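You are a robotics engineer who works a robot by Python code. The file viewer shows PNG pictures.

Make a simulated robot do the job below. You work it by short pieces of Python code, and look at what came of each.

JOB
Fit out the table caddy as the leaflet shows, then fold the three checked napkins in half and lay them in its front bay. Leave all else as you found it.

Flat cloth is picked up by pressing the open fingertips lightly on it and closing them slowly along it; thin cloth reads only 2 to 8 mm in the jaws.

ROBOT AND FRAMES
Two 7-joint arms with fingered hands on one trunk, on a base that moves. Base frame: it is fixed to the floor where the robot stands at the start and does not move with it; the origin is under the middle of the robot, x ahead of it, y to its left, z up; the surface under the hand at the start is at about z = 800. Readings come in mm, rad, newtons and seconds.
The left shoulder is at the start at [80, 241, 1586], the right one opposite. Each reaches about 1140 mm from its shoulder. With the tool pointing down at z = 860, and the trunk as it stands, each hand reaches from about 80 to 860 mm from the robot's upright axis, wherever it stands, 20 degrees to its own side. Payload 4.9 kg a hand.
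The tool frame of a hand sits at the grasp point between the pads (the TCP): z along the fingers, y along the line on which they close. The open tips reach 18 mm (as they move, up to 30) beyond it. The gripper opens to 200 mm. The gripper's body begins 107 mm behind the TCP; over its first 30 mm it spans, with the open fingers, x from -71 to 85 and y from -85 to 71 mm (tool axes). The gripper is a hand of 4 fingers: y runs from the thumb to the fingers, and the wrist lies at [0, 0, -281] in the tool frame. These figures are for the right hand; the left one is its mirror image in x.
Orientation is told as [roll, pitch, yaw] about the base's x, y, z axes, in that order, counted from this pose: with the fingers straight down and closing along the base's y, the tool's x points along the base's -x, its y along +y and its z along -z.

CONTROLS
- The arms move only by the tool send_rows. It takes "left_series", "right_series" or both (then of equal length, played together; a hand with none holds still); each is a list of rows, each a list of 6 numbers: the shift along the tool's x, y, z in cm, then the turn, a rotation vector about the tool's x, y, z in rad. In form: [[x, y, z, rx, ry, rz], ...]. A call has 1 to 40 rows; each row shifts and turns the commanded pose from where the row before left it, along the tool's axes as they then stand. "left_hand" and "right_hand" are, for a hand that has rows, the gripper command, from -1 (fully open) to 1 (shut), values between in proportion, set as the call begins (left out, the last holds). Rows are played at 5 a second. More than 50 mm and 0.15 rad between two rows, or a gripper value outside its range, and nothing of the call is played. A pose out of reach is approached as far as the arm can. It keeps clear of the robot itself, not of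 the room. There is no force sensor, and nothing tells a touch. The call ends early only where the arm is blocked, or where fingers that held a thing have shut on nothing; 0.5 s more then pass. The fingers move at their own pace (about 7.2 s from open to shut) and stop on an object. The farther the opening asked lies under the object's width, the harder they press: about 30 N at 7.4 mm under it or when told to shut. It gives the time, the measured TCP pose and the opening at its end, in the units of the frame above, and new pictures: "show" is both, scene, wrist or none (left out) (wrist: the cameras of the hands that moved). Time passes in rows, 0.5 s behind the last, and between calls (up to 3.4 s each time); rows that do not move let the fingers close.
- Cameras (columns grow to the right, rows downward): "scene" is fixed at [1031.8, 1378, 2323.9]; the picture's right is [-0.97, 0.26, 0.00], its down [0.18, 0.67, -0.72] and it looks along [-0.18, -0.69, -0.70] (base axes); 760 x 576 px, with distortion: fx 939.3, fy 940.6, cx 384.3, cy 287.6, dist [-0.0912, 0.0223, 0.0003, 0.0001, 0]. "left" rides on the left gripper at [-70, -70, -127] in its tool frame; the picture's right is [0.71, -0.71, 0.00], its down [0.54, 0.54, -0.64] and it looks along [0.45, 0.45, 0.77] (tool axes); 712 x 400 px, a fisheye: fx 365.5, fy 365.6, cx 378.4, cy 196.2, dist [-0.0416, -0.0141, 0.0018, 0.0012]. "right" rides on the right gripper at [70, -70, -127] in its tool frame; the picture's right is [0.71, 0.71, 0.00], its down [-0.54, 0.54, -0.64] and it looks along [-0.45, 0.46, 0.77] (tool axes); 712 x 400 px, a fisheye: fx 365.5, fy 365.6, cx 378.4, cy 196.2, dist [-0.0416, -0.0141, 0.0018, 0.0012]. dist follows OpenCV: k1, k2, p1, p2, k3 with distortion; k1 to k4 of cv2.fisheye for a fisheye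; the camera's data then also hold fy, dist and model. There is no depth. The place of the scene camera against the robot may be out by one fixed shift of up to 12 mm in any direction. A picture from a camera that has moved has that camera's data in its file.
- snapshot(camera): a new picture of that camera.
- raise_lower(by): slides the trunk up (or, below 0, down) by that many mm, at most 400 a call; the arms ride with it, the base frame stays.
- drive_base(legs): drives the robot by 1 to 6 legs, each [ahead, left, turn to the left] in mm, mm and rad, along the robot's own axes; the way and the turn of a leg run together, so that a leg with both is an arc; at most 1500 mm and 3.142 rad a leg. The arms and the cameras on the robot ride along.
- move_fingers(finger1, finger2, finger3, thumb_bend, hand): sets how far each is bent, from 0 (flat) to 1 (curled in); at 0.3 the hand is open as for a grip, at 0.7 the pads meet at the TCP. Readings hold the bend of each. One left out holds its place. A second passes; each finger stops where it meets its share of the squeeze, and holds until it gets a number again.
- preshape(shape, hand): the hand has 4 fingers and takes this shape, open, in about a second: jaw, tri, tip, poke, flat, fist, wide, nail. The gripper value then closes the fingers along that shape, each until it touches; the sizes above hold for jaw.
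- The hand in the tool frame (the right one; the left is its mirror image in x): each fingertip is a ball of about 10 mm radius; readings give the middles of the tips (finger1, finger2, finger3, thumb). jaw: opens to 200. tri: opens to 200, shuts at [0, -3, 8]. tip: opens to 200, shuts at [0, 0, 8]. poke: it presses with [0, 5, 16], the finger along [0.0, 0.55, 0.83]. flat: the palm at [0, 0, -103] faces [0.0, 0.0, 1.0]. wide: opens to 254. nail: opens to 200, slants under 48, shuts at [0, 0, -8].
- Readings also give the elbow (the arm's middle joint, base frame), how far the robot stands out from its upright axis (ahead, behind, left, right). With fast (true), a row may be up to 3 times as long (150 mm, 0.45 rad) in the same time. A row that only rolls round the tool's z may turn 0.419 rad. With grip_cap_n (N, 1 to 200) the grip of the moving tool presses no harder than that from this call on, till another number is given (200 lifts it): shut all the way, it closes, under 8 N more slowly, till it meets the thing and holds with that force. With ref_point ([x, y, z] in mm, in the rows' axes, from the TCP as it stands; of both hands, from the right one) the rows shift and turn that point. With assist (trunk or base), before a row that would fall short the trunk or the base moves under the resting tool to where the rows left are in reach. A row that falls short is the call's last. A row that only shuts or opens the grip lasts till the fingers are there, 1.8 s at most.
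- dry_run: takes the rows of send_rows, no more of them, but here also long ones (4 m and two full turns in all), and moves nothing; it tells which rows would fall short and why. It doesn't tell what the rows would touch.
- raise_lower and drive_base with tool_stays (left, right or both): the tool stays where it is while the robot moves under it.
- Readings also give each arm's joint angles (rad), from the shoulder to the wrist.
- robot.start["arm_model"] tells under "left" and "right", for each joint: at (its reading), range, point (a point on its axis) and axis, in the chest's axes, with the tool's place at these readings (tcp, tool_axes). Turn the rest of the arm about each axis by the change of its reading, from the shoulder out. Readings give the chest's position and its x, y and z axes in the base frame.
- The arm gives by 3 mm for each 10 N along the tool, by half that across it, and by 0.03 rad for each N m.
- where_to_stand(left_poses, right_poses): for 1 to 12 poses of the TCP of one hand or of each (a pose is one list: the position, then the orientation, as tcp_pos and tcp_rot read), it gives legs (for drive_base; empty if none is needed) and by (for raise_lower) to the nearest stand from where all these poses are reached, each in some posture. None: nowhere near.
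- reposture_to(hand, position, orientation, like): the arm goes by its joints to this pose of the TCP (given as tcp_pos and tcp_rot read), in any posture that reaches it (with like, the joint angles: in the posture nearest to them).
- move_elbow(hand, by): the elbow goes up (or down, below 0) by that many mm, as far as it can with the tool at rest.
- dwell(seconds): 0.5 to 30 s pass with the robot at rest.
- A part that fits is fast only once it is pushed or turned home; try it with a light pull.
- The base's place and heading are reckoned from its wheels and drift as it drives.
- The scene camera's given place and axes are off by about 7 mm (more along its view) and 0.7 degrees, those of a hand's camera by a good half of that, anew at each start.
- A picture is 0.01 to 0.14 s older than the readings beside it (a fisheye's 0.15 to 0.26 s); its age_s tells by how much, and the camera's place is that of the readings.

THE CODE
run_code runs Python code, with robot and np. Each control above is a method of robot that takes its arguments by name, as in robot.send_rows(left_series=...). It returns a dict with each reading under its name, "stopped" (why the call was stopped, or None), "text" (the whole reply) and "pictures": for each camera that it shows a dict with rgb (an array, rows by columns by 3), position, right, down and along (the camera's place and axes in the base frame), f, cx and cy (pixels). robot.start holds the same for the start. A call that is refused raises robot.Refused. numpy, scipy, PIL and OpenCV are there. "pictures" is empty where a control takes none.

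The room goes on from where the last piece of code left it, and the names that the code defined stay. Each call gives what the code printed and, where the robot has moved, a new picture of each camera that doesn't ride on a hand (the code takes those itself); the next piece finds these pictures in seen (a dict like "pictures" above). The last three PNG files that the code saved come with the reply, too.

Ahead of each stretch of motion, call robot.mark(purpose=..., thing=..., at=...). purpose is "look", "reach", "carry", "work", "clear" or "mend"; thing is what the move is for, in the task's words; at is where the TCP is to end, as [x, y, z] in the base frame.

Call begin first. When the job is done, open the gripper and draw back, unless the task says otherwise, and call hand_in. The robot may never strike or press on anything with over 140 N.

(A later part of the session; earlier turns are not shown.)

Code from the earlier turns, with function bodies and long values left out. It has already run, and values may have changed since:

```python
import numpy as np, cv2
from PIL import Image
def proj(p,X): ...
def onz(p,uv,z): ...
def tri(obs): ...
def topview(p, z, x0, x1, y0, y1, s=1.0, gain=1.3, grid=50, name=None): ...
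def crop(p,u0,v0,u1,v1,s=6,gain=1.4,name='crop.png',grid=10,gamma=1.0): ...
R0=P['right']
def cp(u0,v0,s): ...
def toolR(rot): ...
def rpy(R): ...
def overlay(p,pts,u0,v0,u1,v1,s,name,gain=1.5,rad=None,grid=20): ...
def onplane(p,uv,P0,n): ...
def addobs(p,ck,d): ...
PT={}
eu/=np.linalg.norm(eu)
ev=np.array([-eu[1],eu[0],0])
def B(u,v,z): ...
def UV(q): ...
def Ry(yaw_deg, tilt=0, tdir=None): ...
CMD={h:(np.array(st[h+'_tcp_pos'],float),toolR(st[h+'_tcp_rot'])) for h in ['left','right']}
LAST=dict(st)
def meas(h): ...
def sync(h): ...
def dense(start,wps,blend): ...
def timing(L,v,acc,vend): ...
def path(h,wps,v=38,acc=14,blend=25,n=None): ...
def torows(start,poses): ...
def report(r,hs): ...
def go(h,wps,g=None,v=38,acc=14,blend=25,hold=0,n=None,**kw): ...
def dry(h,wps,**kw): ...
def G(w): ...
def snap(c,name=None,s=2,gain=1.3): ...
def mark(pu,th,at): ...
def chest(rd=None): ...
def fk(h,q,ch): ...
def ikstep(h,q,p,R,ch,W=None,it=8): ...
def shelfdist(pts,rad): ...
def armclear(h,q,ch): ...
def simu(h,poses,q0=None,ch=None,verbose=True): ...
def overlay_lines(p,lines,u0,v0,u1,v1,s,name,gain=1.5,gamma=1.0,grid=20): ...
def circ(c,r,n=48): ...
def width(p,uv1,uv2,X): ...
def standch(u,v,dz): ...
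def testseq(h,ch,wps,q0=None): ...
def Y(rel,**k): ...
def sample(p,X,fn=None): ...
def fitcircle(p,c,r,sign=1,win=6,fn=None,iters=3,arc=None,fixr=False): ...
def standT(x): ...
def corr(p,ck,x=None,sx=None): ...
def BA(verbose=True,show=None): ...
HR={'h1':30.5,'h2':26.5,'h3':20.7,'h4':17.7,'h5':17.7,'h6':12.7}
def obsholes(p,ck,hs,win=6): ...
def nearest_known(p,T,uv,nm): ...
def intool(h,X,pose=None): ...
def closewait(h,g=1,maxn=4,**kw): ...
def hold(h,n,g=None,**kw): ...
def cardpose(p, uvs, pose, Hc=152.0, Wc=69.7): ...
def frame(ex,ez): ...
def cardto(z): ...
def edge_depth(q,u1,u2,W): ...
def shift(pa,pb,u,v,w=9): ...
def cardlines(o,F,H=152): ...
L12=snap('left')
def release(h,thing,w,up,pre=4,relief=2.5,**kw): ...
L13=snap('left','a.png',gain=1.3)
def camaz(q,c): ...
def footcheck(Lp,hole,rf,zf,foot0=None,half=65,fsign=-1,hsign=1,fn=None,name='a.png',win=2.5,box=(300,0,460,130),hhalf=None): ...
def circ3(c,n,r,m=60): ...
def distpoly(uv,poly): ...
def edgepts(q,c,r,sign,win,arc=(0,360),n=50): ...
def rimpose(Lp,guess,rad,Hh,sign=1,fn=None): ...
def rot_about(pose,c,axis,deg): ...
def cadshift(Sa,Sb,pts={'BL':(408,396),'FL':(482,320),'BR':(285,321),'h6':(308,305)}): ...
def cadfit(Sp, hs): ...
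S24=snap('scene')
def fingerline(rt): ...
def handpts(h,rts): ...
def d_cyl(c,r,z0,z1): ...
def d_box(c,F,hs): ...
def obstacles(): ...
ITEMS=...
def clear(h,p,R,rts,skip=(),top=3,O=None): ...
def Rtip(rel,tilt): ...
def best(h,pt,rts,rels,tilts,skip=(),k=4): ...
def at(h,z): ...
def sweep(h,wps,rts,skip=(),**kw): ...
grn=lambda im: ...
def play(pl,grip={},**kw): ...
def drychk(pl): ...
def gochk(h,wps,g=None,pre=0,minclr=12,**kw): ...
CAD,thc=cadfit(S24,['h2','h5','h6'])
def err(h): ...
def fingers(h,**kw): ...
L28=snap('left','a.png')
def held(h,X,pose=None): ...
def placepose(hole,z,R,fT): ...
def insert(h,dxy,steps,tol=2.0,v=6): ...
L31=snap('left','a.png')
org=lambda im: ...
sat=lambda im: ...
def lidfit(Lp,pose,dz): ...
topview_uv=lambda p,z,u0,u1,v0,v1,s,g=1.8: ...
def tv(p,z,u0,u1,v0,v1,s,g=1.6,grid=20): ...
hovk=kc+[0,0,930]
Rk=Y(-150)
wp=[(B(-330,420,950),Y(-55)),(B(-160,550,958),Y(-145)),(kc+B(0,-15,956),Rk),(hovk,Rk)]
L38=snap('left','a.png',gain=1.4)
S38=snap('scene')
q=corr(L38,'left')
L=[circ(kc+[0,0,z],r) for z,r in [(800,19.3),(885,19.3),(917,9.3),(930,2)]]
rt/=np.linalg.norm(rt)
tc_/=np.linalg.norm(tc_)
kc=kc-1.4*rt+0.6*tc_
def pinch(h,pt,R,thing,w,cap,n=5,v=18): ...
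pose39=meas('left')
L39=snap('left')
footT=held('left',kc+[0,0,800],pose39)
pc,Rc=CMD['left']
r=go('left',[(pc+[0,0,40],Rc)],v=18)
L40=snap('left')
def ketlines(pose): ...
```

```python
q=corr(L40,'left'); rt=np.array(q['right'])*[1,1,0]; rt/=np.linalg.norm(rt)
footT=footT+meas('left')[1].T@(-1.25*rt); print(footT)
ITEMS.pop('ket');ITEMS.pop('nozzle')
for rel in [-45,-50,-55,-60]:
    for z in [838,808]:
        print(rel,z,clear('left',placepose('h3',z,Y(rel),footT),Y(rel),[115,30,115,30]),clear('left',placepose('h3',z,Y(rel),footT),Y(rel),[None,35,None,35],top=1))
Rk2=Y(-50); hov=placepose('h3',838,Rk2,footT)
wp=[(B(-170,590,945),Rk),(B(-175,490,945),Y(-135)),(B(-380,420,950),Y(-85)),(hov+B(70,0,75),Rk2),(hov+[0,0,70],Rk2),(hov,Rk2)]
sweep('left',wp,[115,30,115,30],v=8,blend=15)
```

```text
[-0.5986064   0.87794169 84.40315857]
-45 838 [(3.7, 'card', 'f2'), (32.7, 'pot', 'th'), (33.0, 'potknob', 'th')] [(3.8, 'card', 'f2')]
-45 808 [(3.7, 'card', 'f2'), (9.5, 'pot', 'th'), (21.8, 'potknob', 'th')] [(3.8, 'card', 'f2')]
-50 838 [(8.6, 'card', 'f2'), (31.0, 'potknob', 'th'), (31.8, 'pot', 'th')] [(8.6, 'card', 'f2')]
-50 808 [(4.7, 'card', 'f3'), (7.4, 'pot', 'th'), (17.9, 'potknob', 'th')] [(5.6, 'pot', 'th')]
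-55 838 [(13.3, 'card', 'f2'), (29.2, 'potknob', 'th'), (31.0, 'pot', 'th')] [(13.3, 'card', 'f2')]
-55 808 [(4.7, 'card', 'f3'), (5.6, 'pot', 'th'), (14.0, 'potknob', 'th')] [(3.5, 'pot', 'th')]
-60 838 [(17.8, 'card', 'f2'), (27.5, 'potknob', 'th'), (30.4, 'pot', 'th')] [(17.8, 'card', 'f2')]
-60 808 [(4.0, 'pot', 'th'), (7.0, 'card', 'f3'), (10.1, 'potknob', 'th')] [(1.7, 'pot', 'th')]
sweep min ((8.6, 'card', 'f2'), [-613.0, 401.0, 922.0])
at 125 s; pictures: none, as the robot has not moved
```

```python
mark('carry','ketchup bottle',hov); r=gochk('left',wp,blend=15); print(r['left_fingertips'])
```

```text
sim rows 24 clr 30 err 0.0
left t 130.7 uvz [-612.7  399.5  921.8] rpy [   0.2   -0.1 -104.5] err [ 0.3 -1.  -0.6] 0.29 w 37.2 bend [0.26, 0.63, 0.26, 0.63] elbow [-546.  -12. 1170.] q [-0.94 -0.41  1.16  1.93  0.38 -1.74  0.58]
[[-116.9, -0.5, 6.9], [-0.3, 28.0, 7.4], [114.9, 0.6, 6.1], [0.2, -26.6, 8.2]]
at 131 s; pictures: scene
```

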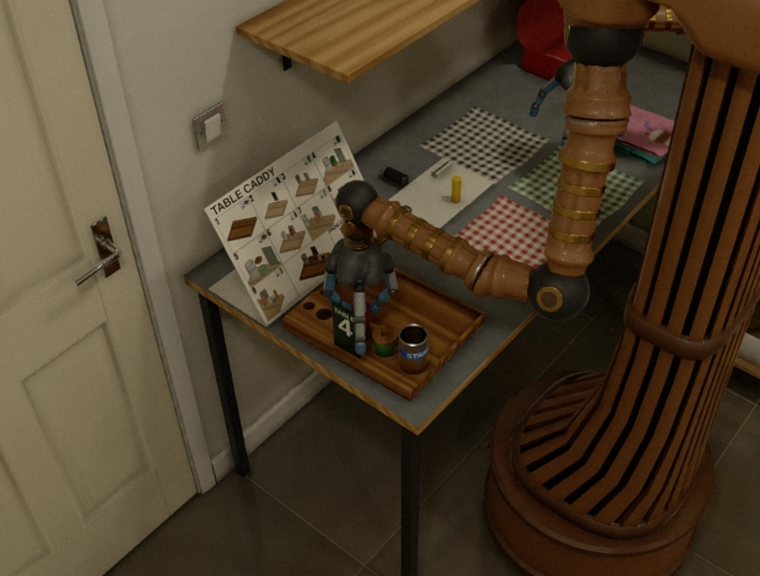

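```python
L41=snap('left','b.png',gain=1.5); S41=snap('scene'); crop(S41,290,250,450,400,6,1.9,'c.png')
p_,R_=meas('left'); f0=p_+R_@footT; print('foot by grip',UV(f0).round(1),'hole model',UV(CAD['h3']).round(1))
HR['h3']=21.0
ch_,cf=footcheck(L41,'h3',19.6,f0[2],foot0=f0,fsign=-1,fn=lambda im:im[...,0]-1.5*im[...,1],box=(310,20,440,130))
for h in ['h4','h5','h6']:
    hc,r_,e=fitcircle(corr(L41,'left'),CAD[h],HR[h],1,4); print(h,UV(hc-CAD[h]).round(1),round(r_,1),round(e,2))
```

```text
foot by grip [-612.8  400.9  837.4] hole model [-613.1  401.6  830.9]
hole [-612.7  401.4  830.9] vs model [ 0.4 -0.2  0. ] 0.2 foot [-612.8  400.9  837.4] 0.2 need [ 0.1  0.5 -6.5]
h4 [-0.1 -0.   0. ] 18.1 0.17
h5 [0.  0.3 0. ] 18.1 0.01
h6 [-0.2  0.5  0. ] 13.0 0.19
at 131 s; pictures: b.png, c.png, a.png
```

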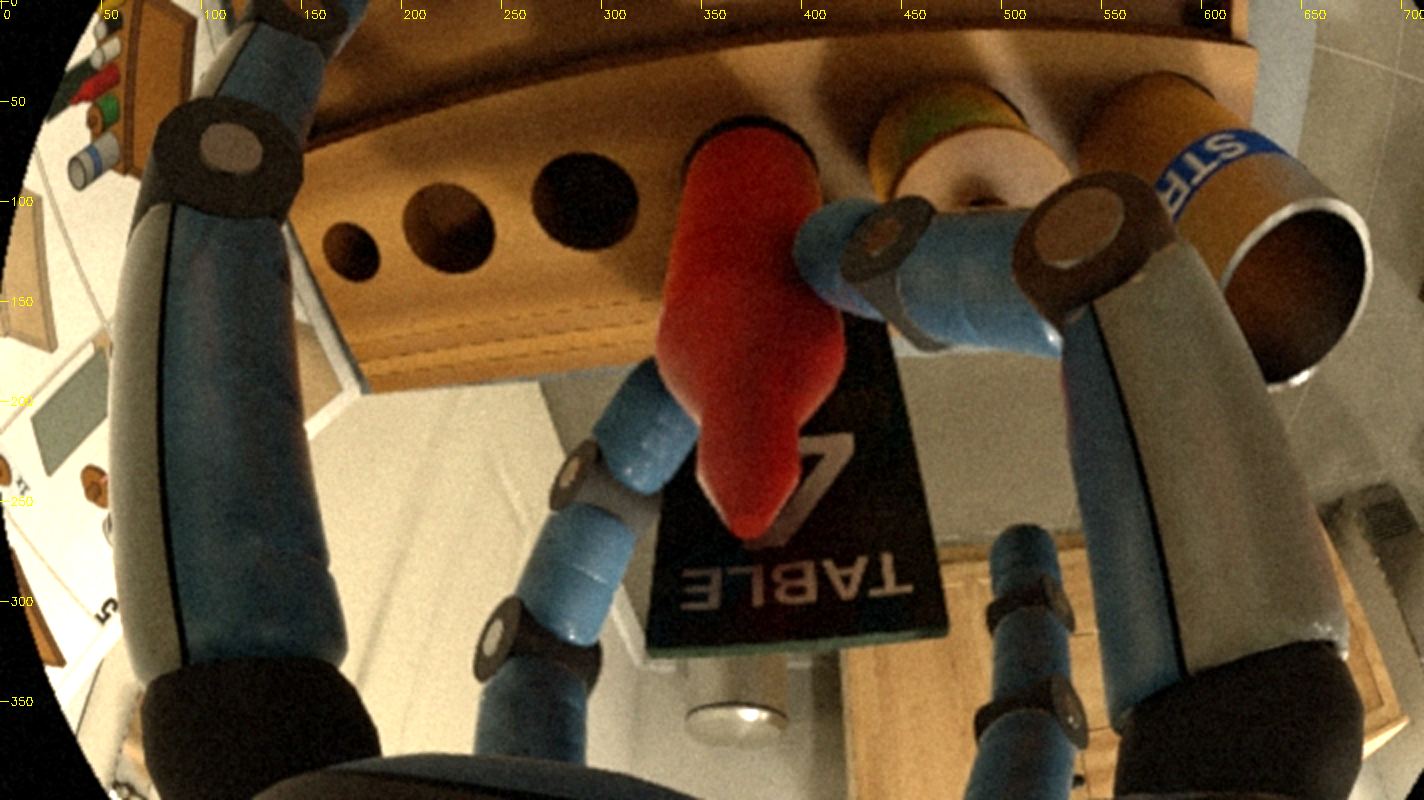

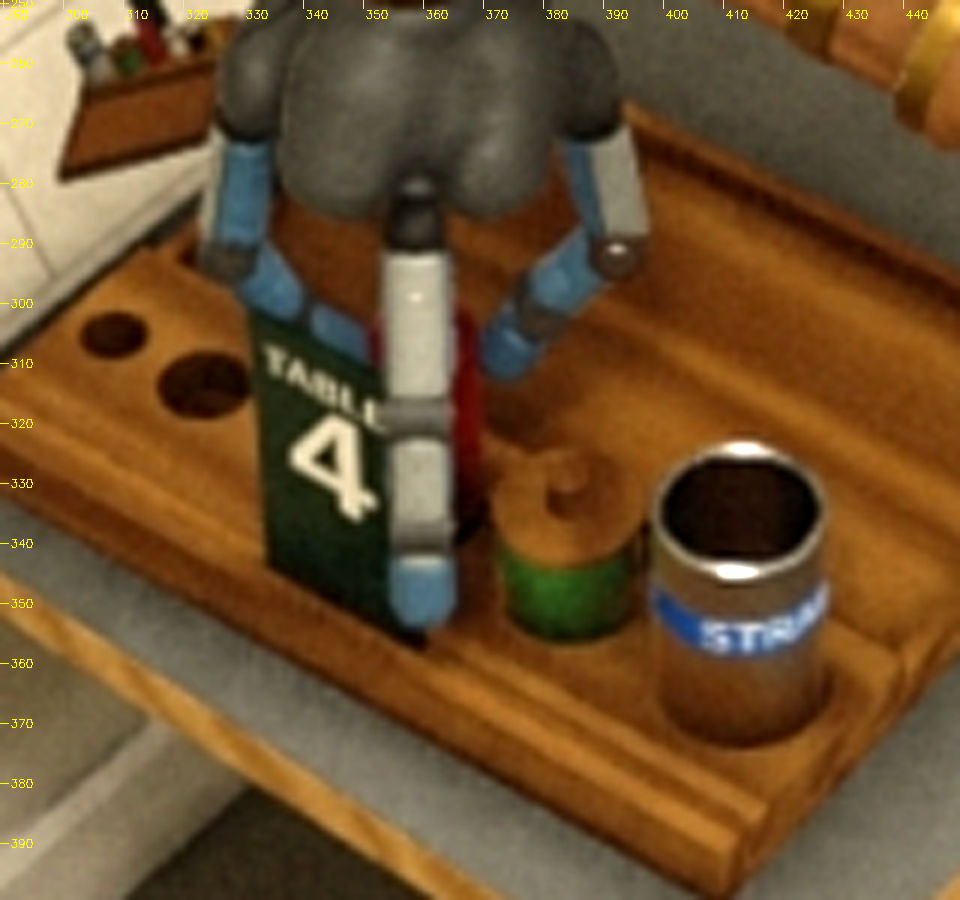

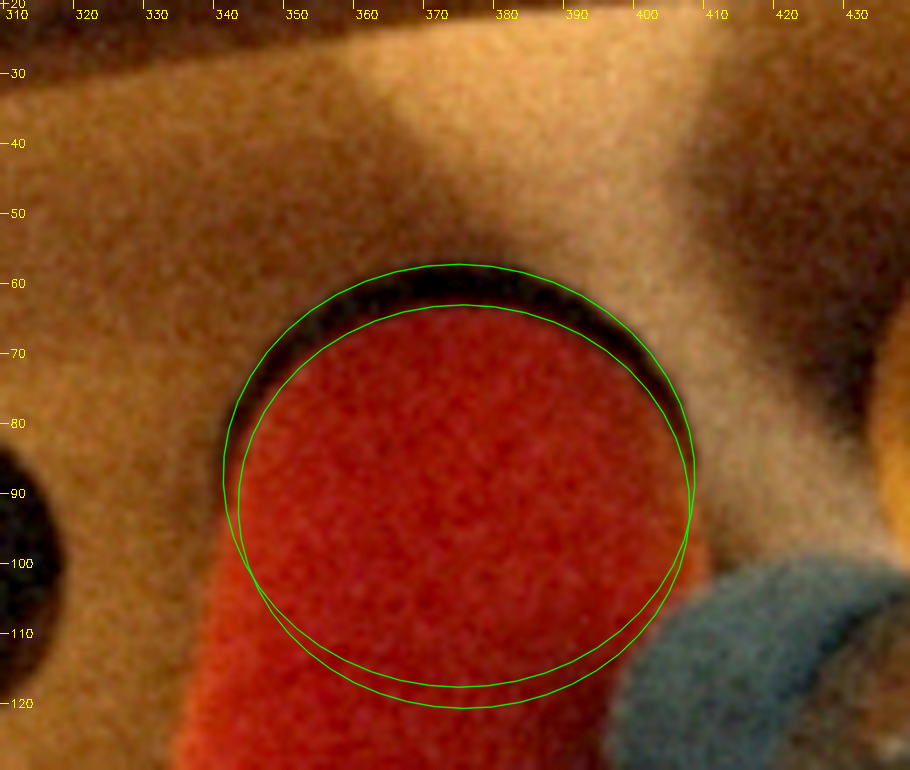

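```python
mark('carry','ketchup bottle',CMD['left'][0]-[0,0,30])
ok=insert('left',B(-0.3,0.5,0),[17,30.5]); print(LAST['left_fingertips'])
L42=snap('left','a.png',gain=1.6)
```

```text
left t 131.9 uvz [-612.2  400.9  904.9] rpy [   0.1   -0.1 -104.6] err [ 1.1 -0.1 -0.5] 0.19 w 37.2 bend [0.26, 0.63, 0.26, 0.63] elbow [-546.  -12. 1170.] q [-0.95 -0.41  1.15  1.89  0.38 -1.7   0.58]
  step 17 dz err 0.1 tips moved 0.0
left t 132.7 uvz [-612.6  400.5  893.9] rpy [   0.2   -0.2 -104.5] err [ 0.6 -0.6  2. ] 0.35 w 37.2 bend [0.26, 0.63, 0.26, 0.63] elbow [-545.  -11. 1170.] q [-0.94 -0.41  1.14  1.87  0.37 -1.67  0.57]
  step 30.5 dz err 2.6 tips moved 1.9
[[-116.9, -0.5, 6.9], [-0.3, 28.0, 7.4], [114.9, 0.6, 6.1], [-0.5, -24.7, 7.9]]
at 133 s; pictures: scene, a.png
```

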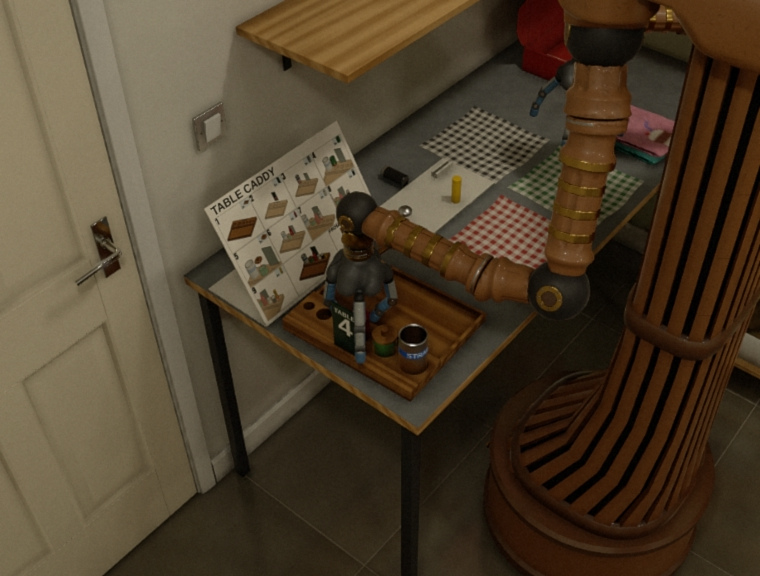

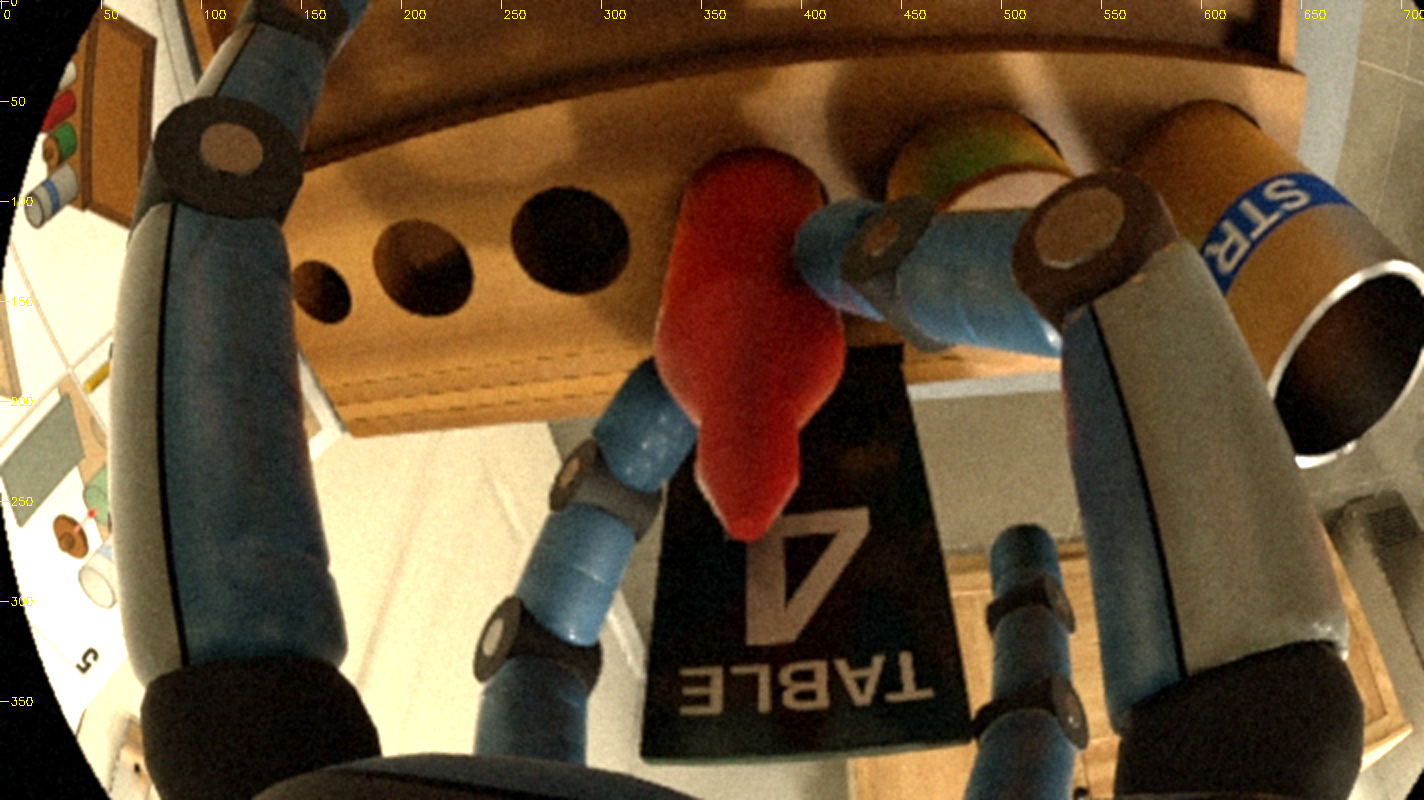

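```python
pc,Rc=CMD['left']; p1=pc+[0,0,2]; mark('clear','ketchup bottle',pc+[0,0,90])
r=play({'left':[(p1,Rc)]*3},{'left':G(52)},grip_cap_n=20); print(r['left_fingertips'])
L43=snap('left')
Image.fromarray(np.hstack([overlay_lines(corr(p,'left'),[circ(at('h3',805.5+z),r) for z,r in [(83,19.6),(115,9.3),(130,2)]],310,50,450,290,4,None,1.7) for p in [L42,L43]])).save('a.png')
```

```text
left t 133.8 uvz [-612.4  400.8  893.8] rpy [   0.2   -0.1 -104.6] err [ 0.9 -0.2 -0.1] 0.23 w 52.0 bend [0.16, 0.6, 0.17, 0.6] elbow [-545.  -11. 1169.] q [-0.94 -0.41  1.14  1.87  0.37 -1.67  0.57]
[[-130.8, 0.0, -0.9], [0.2, 35.5, 6.5], [129.4, -0.1, 0.4], [0.4, -33.6, 7.3]]
at 134 s; pictures: scene, a.png
```

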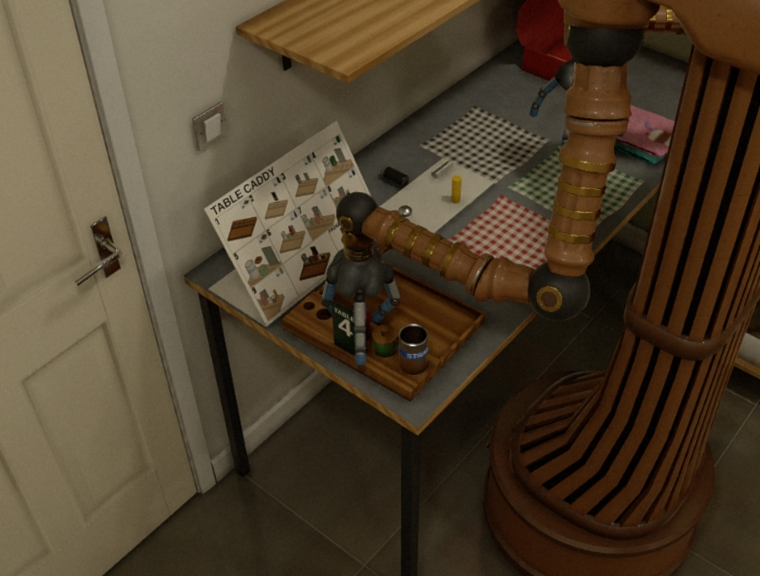

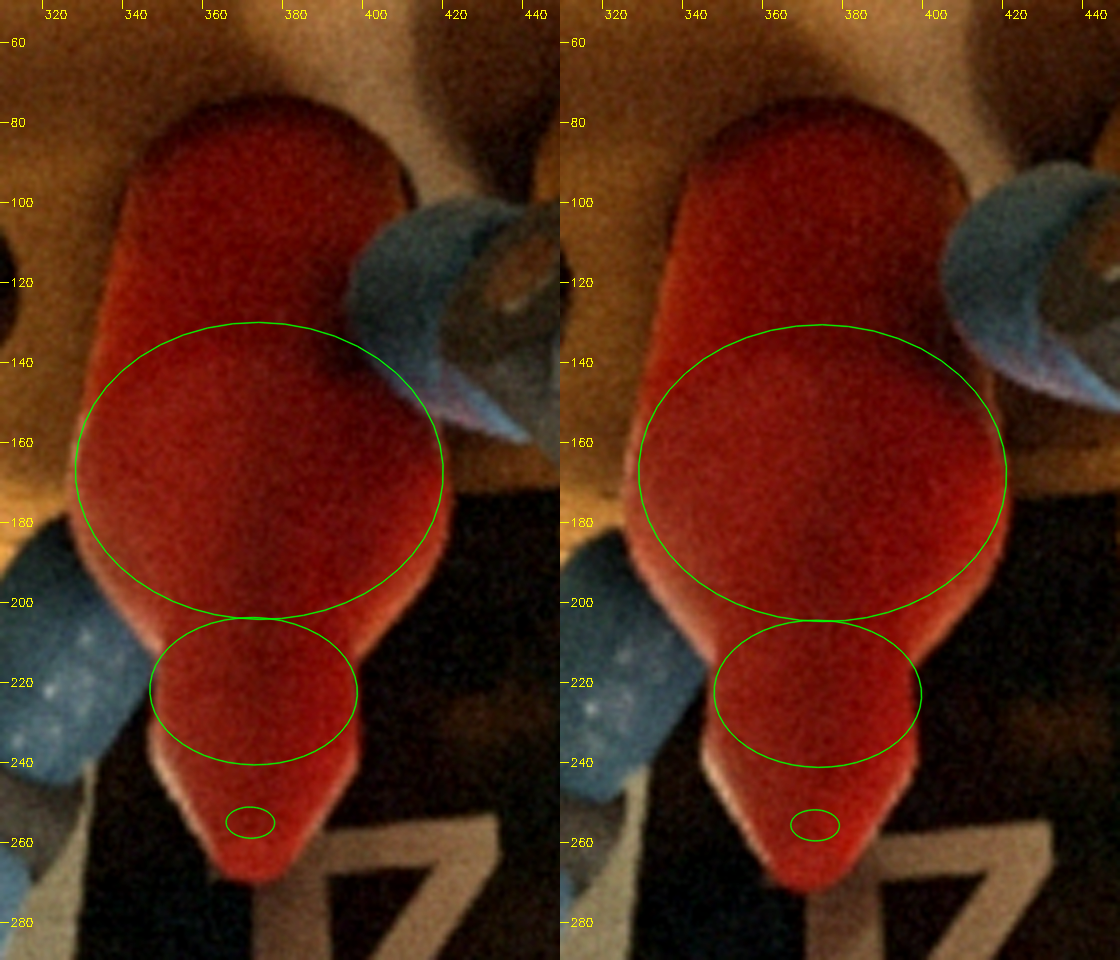

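```python
def holeimg(p,h,C,zs,s=6,g=3.2):
    q=corr(p,'left'); u,v=proj(q,C[h])[0]; u0=int(max(u-50,0)); v0=int(max(v-50,0))
    a_=crop(q,u0,v0,u0+100,v0+100,s,g,None,0,0.62)
    for z,col in zip(zs,[(0,255,0),(0,255,255),(255,0,255)]):
        pts=(proj(q,circ(C[h]*[1,1,0]+[0,0,z],HR[h],24))-[u0-.5,v0-.5])*s
        for x in pts: cv2.circle(a_,(int(x[0]),int(x[1])),1,col,-1)
    return a_
HR.update({'h4':18.1,'h5':18.1,'h6':13.0})
C1={h:PT[h]+eu*7.5+ev*0.5 for h in HR}
Image.fromarray(np.vstack([np.hstack([holeimg(L12,'h1',C1,[805,810],5,1.8),holeimg(L12,'h3',C1,[805,810],5),holeimg(L31,'h3',CAD,[805,810],5)]),np.hstack([holeimg(L42,'h4',CAD,[805,810],5),holeimg(L42,'h5',CAD,[805,810],5,2.2),holeimg(L41,'h6',CAD,[805,810],5,2.5)])])).save('a.png')
```

```text
at 134 s; pictures: a.png
```

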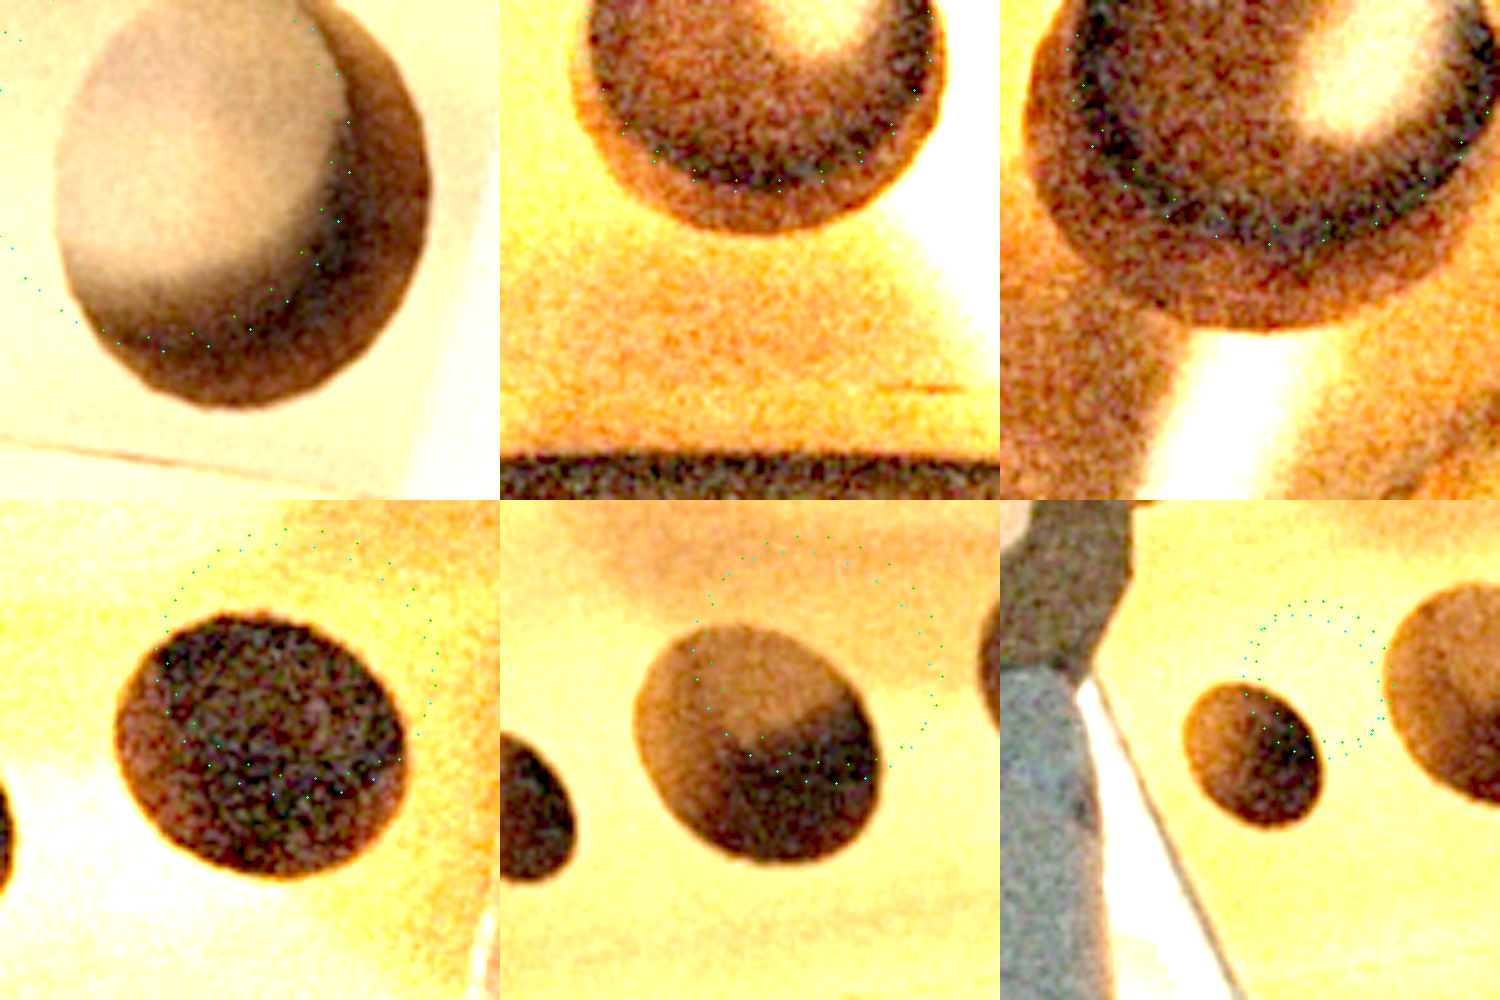

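```python
ITEMS['ket']=(CAD['h3'],19.9,895); ITEMS['ket2']=(CAD['h3'],15,905); ITEMS['nozzle']=(CAD['h3'],9.3,940)
sc=PT['salt']*[1,1,0]
L=[circ(sc+[0,0,z],r) for z,r in [(806,16.5),(867,16.5),(874,16.5),(882,7)]]
ims=[overlay_lines(corr(L13,'left'),L,355,50,450,170,5,None,1.4),overlay_lines(corr(R0,'right'),L,275,0,370,120,5,None,1.6),overlay_lines(corr(L28,'left'),L,140,200,235,320,5,None,1.6)]
Image.fromarray(np.hstack(ims)).save('a.png')
for zt_ in [866,871]:
  for idle in [None,115]:
    print('salt',zt_,idle); best('left',at('h4',zt_),[idle,32,idle,32],range(-70,60,5),range(-15,16,3),skip=['salt'],k=3)
print('pick'); best('left',sc+[0,0,862],[115,38,115,38],range(-180,45,10),[0],skip=['salt'],k=6)
```

```text
salt 866 None
(-10, 6, [(14.0, 'nozzle', 'f3'), (15.5, 'pot', 'f3'), (16.2, 'card', 'f3')])
(-10, 12, [(13.9, 'nozzle', 'f3'), (15.3, 'leaflet', 'f1'), (16.3, 'card', 'f3')])
(-10, 9, [(13.6, 'nozzle', 'f3'), (16.2, 'card', 'f3'), (18.8, 'leaflet', 'f1')])
salt 866 115
(-15, 9, [(2.9, 'pot', 'f3'), (6.8, 'block', 'f1'), (7.2, 'card', 'f3')])
(-15, 12, [(0.9, 'block', 'f1'), (7.2, 'card', 'f3'), (7.4, 'pot', 'f3')])
(-10, 12, [(0.9, 'block', 'f1'), (4.4, 'pot', 'f3'), (6.6, 'nozzle', 'f3')])
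salt 871 None
(-10, 12, [(16.3, 'card', 'f3'), (17.5, 'nozzle', 'f3'), (17.8, 'leaflet', 'f1')])
(-10, 6, [(16.2, 'card', 'f3'), (17.2, 'nozzle', 'f3'), (20.1, 'pot', 'f3')])
(-10, 9, [(16.2, 'card', 'f3'), (17.6, 'nozzle', 'f3'), (21.3, 'leaflet', 'f1')])
salt 871 115
(-15, 9, [(6.7, 'pot', 'f3'), (7.2, 'card', 'f3'), (11.8, 'block', 'f1')])
(-15, 12, [(5.9, 'block', 'f1'), (7.2, 'card', 'f3'), (11.7, 'pot', 'f3')])
(-10, 12, [(5.9, 'block', 'f1'), (8.9, 'nozzle', 'f3'), (9.0, 'potknob', 'f3')])
pick
(-20, 0, [(41.0, 'leaflet', 'f2'), (51.5, 'table', 'f1'), (87.8, 'frontwall', 'f2')])
(-30, 0, [(34.5, 'leaflet', 'f2'), (51.5, 'table', 'f1'), (72.7, 'frontwall', 'f3')])
(-40, 0, [(27.4, 'leaflet', 'f2'), (51.5, 'table', 'f1'), (59.3, 'frontwall', 'f3')])
(-100, 0, [(25.6, 'leaflet', 'f2'), (35.9, 'frontwall', 'f3'), (35.9, 'wallR', 'f3')])
(-10, 0, [(25.4, 'leaflet', 'f1'), (51.5, 'table', 'f1'), (85.3, 'frontwall', 'f2')])
(-50, 0, [(21.3, 'leaflet', 'f2'), (48.8, 'frontwall', 'f3'), (51.5, 'table', 'f1')])
at 134 s; pictures: a.png
```

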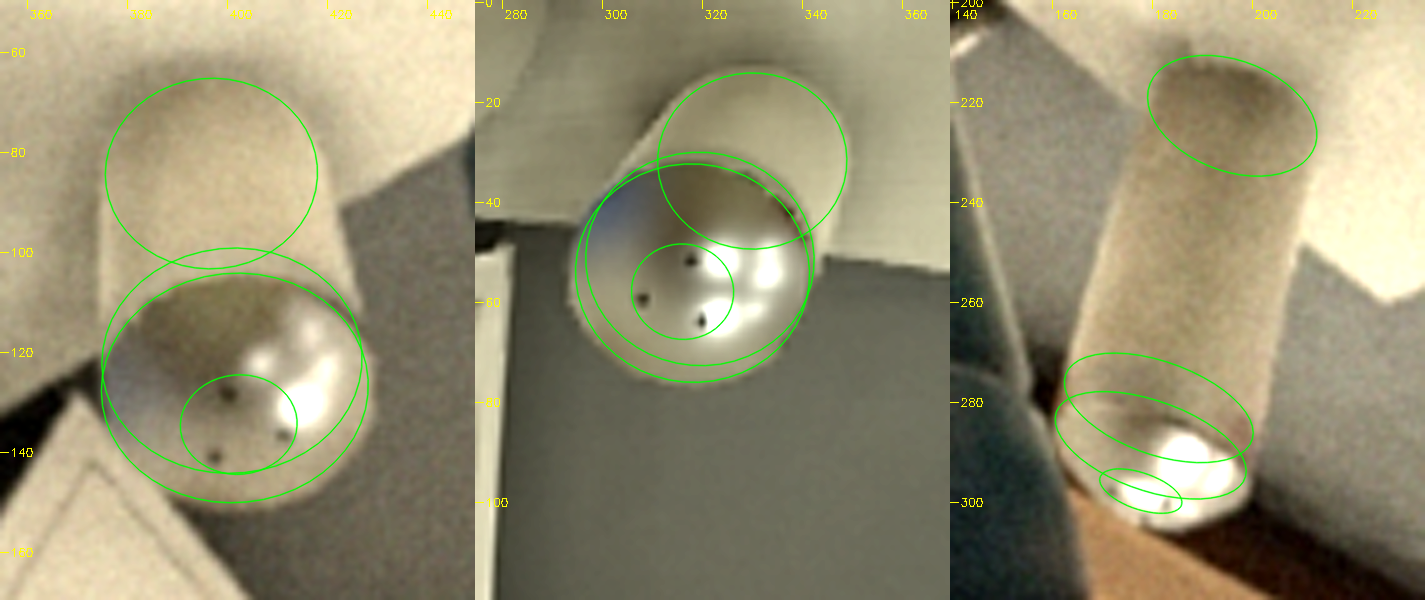

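```python
pc,Rc=CMD['left']; Rs=Rtip(-20,7); sp=sc+[0,0,866]; hovs=sp-Rs[:,2]*8+[0,0,40]
w1=[(pc+[0,0,98],Rc),(pc+B(70,0,100),Rc)]
sweep('left',w1,[None,35,None,35],v=5,blend=12,skip=['ket','ket2'])
w2=[(B(-400,440,950),Rtip(-30,3)),(hovs+B(0,-30,15),Rs),(hovs,Rs)]
keep=CMD['left'];CMD['left']=w1[-1]; sweep('left',w2,[None,37,None,37],v=8,blend=15); CMD['left']=keep
print(clear('left',sp-Rs[:,2]*8,Rs,[None,37,None,37],skip=['salt']))
mark('clear','ketchup bottle',w1[-1][0]); r=gochk('left',w1,blend=12,grip_cap_n=30)
```

```text
sweep min ((8.7, 'card', 'f2'), [-613.0, 401.0, 898.0])
sweep min ((19.4, 'salt', 'f2'), [-268.0, 560.0, 914.0])
[(42.4, 'leaflet', 'f2'), (55.5, 'table', 'f2'), (89.5, 'must', 'th')]
sim rows 8 clr 137 err 0.0
left t 135.9 uvz [-543.   399.8  993.9] rpy [   0.2   -0.1 -104.5] err [ 0.2 -1.3 -0. ] 0.29 w 54.0 bend [0.0, 0.6, 0.0, 0.59] elbow [-537.   -4. 1165.] q [-0.96 -0.39  1.1   2.14  0.37 -1.93  0.72]
at 136 s; pictures: scene
```

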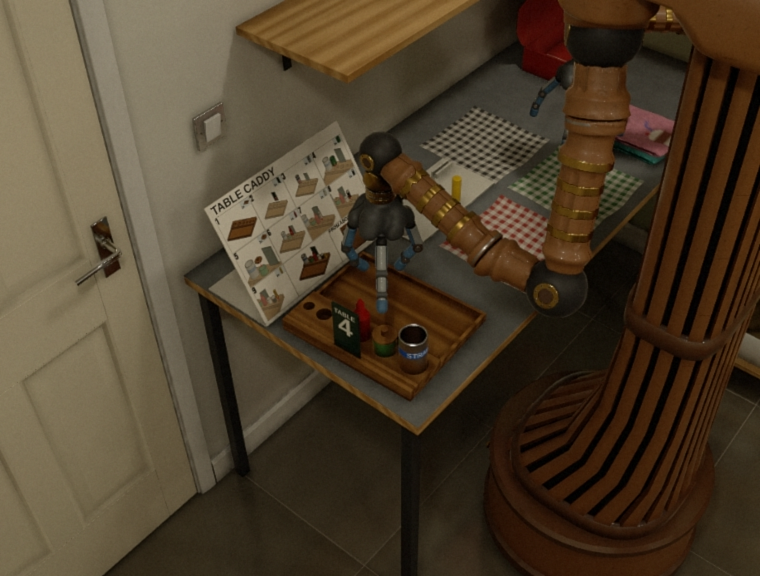

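```python
mark('reach','salt shaker',hovs); r=gochk('left',w2,blend=15)
```

```text
sim rows 13 clr 45 err 0.0
left t 139.3 uvz [-266.7  559.5  915.5] rpy [  0.1   6.6 -74.9] err [ 0.9 -0.4  1.6] 0.47 w 54.0 bend [0.0, 0.6, 0.0, 0.59] elbow [-286.  174. 1166.] q [-0.93  0.3   0.86  1.55 -0.26 -1.85  1.26]
at 139 s; pictures: scene
```

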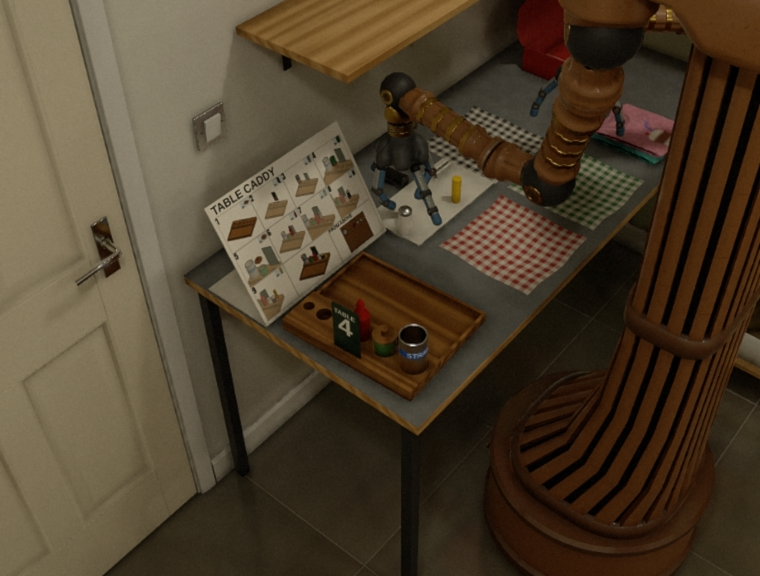

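```python
L44=snap('left','a.png'); q=corr(L44,'left')
def shlines(f): return [circ(f+[0,0,z],r) for z,r in [(0,16.8),(68,16.8),(76,7)]]
overlay_lines(q,shlines(sc+[0,0,806]),310,20,450,170,7,'b.png',1.3)
```

```text
at 139 s; pictures: a.png, b.png
```

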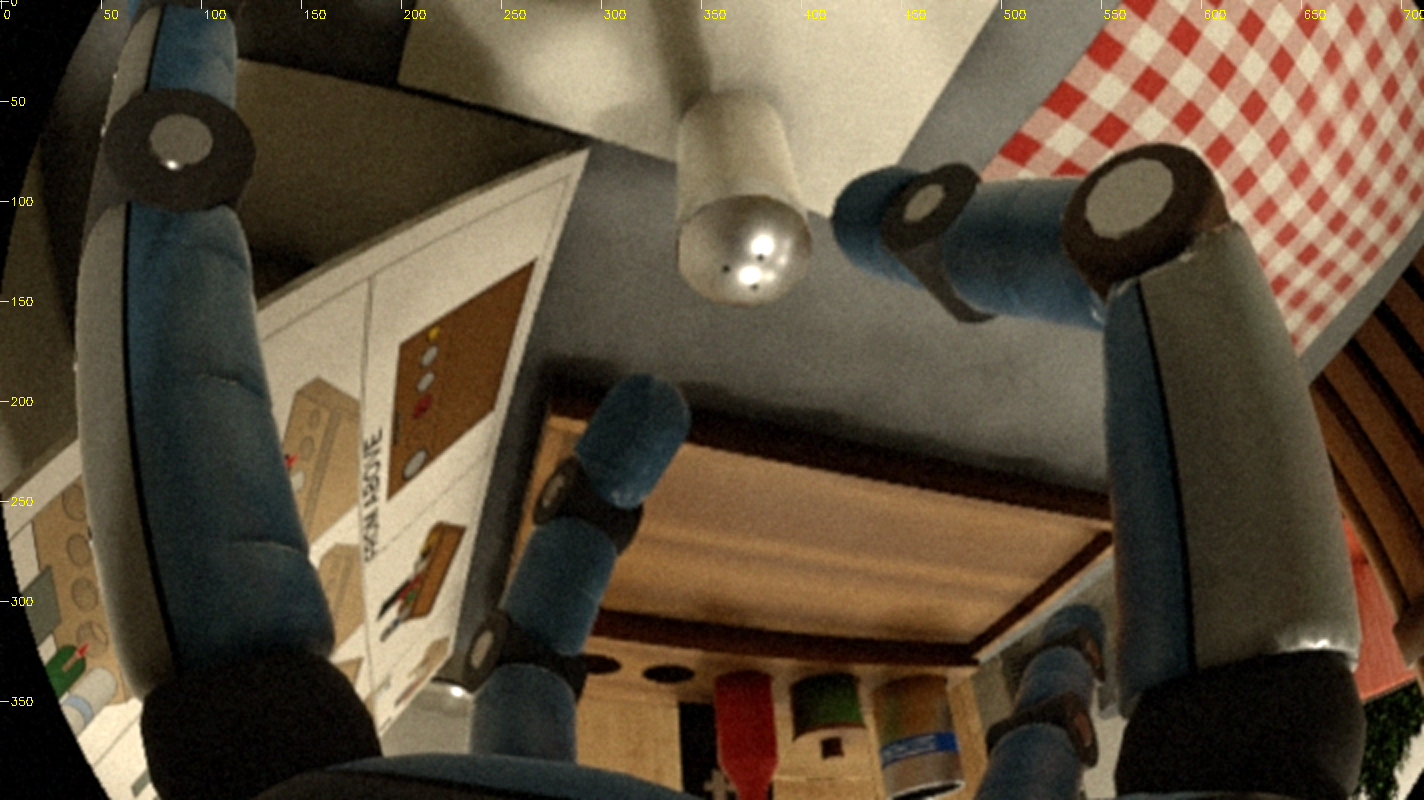

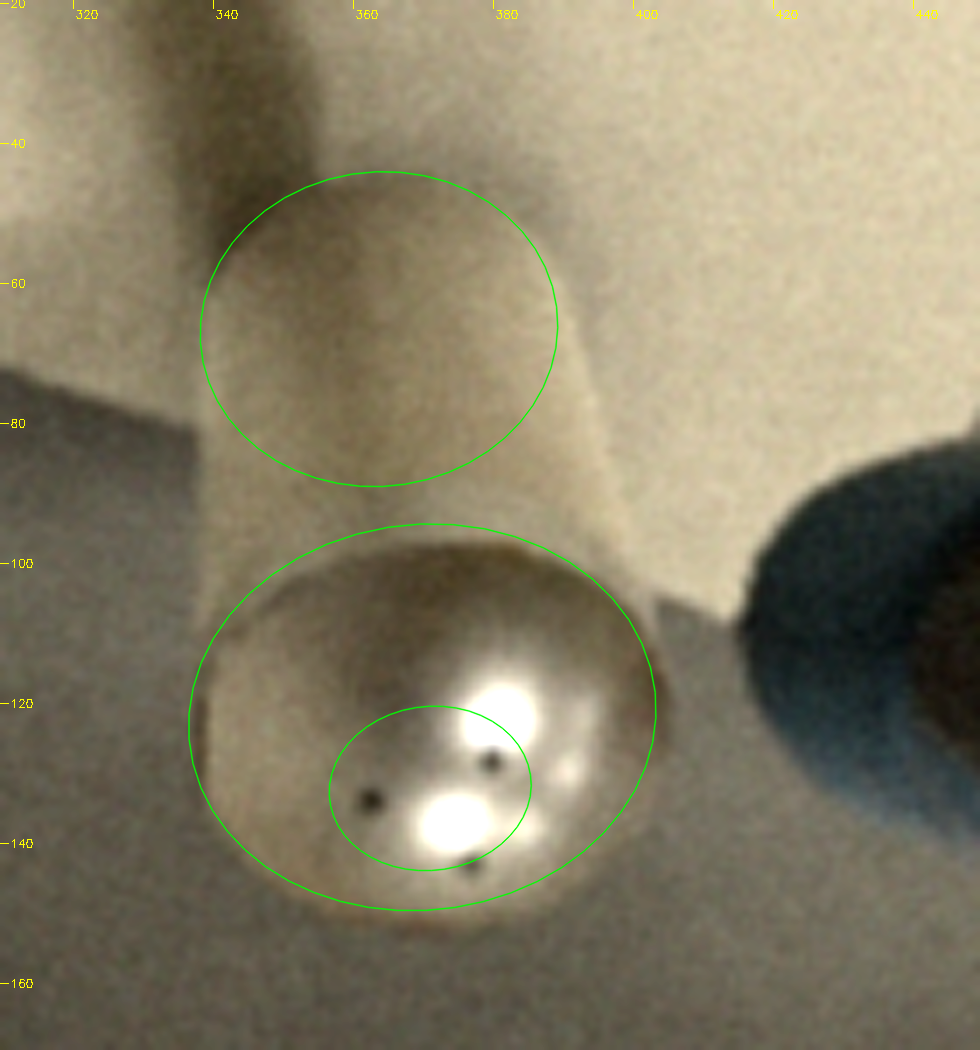

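```python
X,e=tri([(corr(L44,'left'),cp(310,20,7)(444,810)),(corr(L13,'left'),cp(200,40,5)(1018,479)),(corr(R0,'right'),cp(275,0,5)(203,294))]); print(UV(X),e)
sc=onz(corr(L44,'left'),cp(310,20,7)(444,810),X[2])[0]*[1,1,0]; print(UV(sc))
r=pinch('left',sc+[0,0,866],Rs,'salt shaker',48,12)
assert 28<r['left_grip_width']<37
pose45=meas('left'); L45=snap('left'); footT=held('left',sc+[0,0,806],pose45); print(footT,held('left',sc+[0,0,866],pose45))
ITEMS.pop('salt')
Rs2=Rtip(-10,7); hov=placepose('h4',838,Rs2,footT)
wp=[(CMD['left'][0]+[0,0,45],Rs),(B(-330,480,930),Rtip(-15,7)),(hov+B(80,-5,75),Rs2),(hov+[0,0,62],Rs2),(hov,Rs2)]
sweep('left',wp,[115,27,115,27],v=8,blend=15)
```

```text
[-267.26175538  558.58723805  884.78008219] [array([-0.3, -0.2]), array([-0.6,  0.5]), array([0.9, 0. ])]
[-267.32987512  558.41442007    0.        ]
sim rows 4 clr 70 err 0.0
left t 140.6 uvz [-267.7  559.2  873.9] rpy [  0.1   6.6 -74.9] err [ 0.2 -0.6  1.5] 0.47 w 47.8 bend [0.0, 0.6, 0.0, 0.6] elbow [-291.  173. 1164.] q [-0.92  0.29  0.86  1.46 -0.25 -1.75  1.27]
off [-0.7 -0.1 -0. ]
left t 142.8 uvz [-266.1  559.4  874.1] rpy [  0.1   6.6 -74.9] err [ 1.  -0.5  1.7] 0.47 w 28.0 bend [0.19, 0.64, 0.25, 0.64] elbow [-290.  173. 1164.] q [-0.92  0.29  0.86  1.46 -0.25 -1.75  1.27]
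[[-124.6, -0.3, 2.8], [-0.1, 22.8, 7.7], [117.5, 0.8, 5.5], [0.3, -23.9, 8.1]]
Traceback (most recent call last):
  File "code92", line 5, in <module>
    assert 28<r['left_grip_width']<37
           ^^^^^^^^^^^^^^^^^^^^^^^^^^
AssertionError
at 143 s; pictures: scene
```

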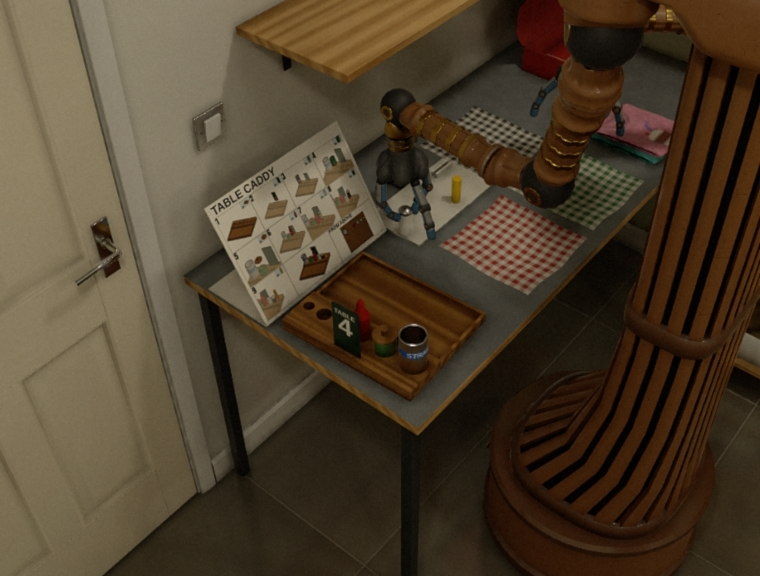

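```python
pose45=meas('left'); L45=snap('left'); footT=held('left',sc+[0,0,806],pose45); print(footT,held('left',sc+[0,0,866],pose45))
def shlines(f): return [circ(f+[0,0,z],r) for z,r in [(0,16.5),(69,16.5),(78.8,5)]]
overlay_lines(corr(L45,'left'),shlines(sc+[0,0,806]),290,50,470,240,6,'a.png',1.4)
```

```text
[-6.46425566  0.63989231 67.80753753] [0.42054565 0.7590996  8.20396968]
at 143 s; pictures: a.png
```

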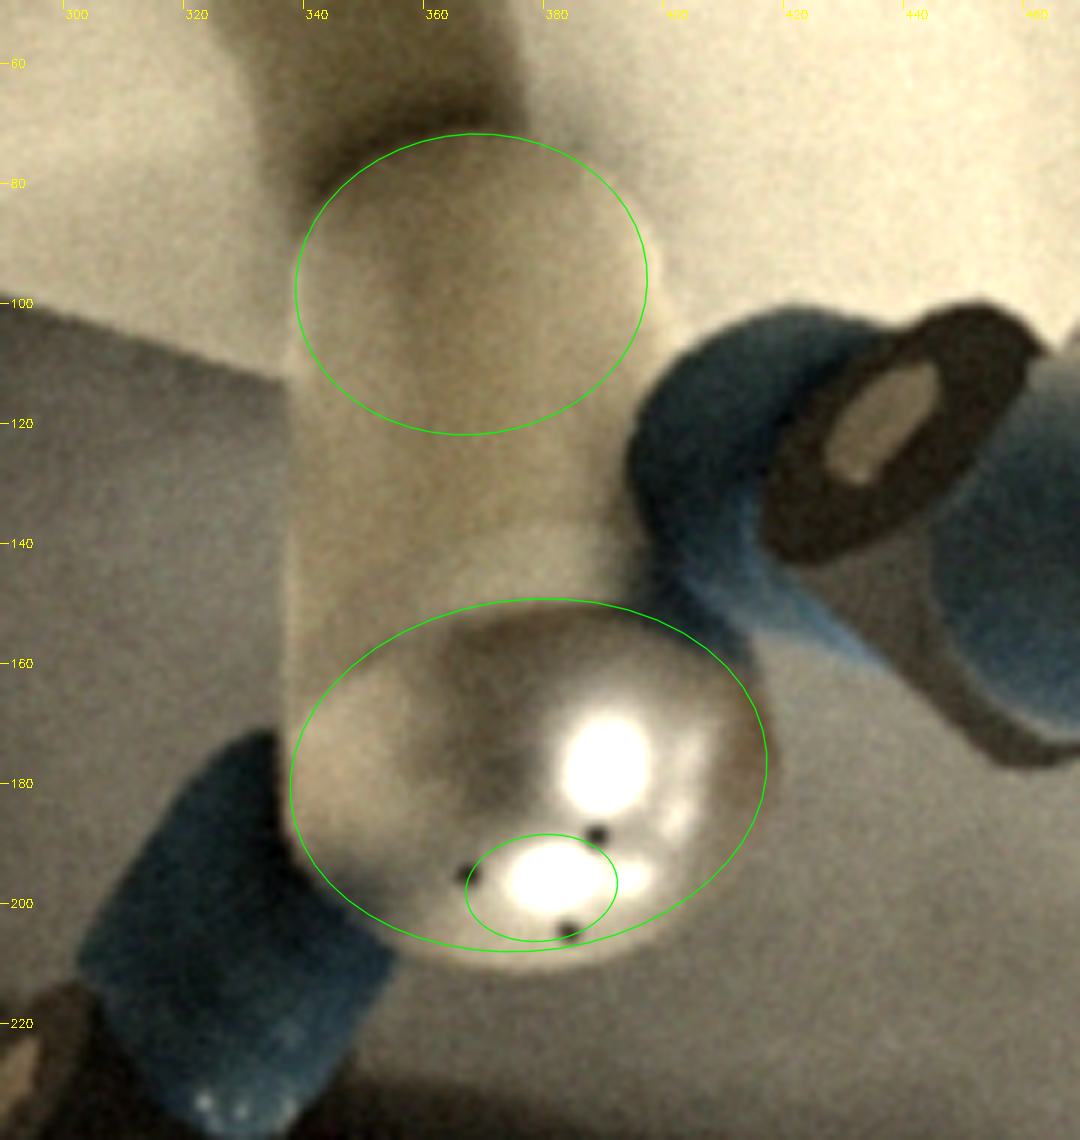

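```python
ITEMS.pop('salt',None)
Rs2=Rtip(-10,7); hov=placepose('h4',838,Rs2,footT)
wp=[(CMD['left'][0]+[0,0,45],Rs),(B(-330,480,930),Rtip(-15,7)),(hov+B(80,-5,62),Rs2),(hov+[0,0,58],Rs2),(hov,Rs2)]
def sweep(h,wps,rts,skip=(),need=None,**kw):
    O=obstacles(); cs=[(clear(h,p,R,rts,skip,1,O)[0],UV(p).round().tolist()) for p,R in path(h,wps,**kw)]
    print('sweep min',min(cs))
    if need is not None and min(cs)[0][0]<need: raise RuntimeError('path too close')
sweep('left',wp,[115,25,115,25],v=8,blend=15,need=7)
mark('carry','salt shaker',hov); r=gochk('left',wp,blend=15); print(r['left_fingertips'])
```

```text
sweep min ((16.8, 'card', 'f3'), [-615.0, 457.0, 906.0])
sim rows 17 clr 46 err 0.0
left t 148.8 uvz [-614.   457.   906.1] rpy [  0.    7.  -64.4] err [ 0.6 -0.5  0. ] 0.31 w 28.0 bend [0.22, 0.64, 0.26, 0.64] elbow [-240.  306. 1246.] q [-0.69  0.73  1.83  1.71 -0.82 -1.53  0.23]
[[-120.3, 0.6, 3.8], [-0.1, 22.8, 7.7], [116.8, 0.2, 5.7], [0.3, -23.9, 8.1]]
at 149 s; pictures: scene
```

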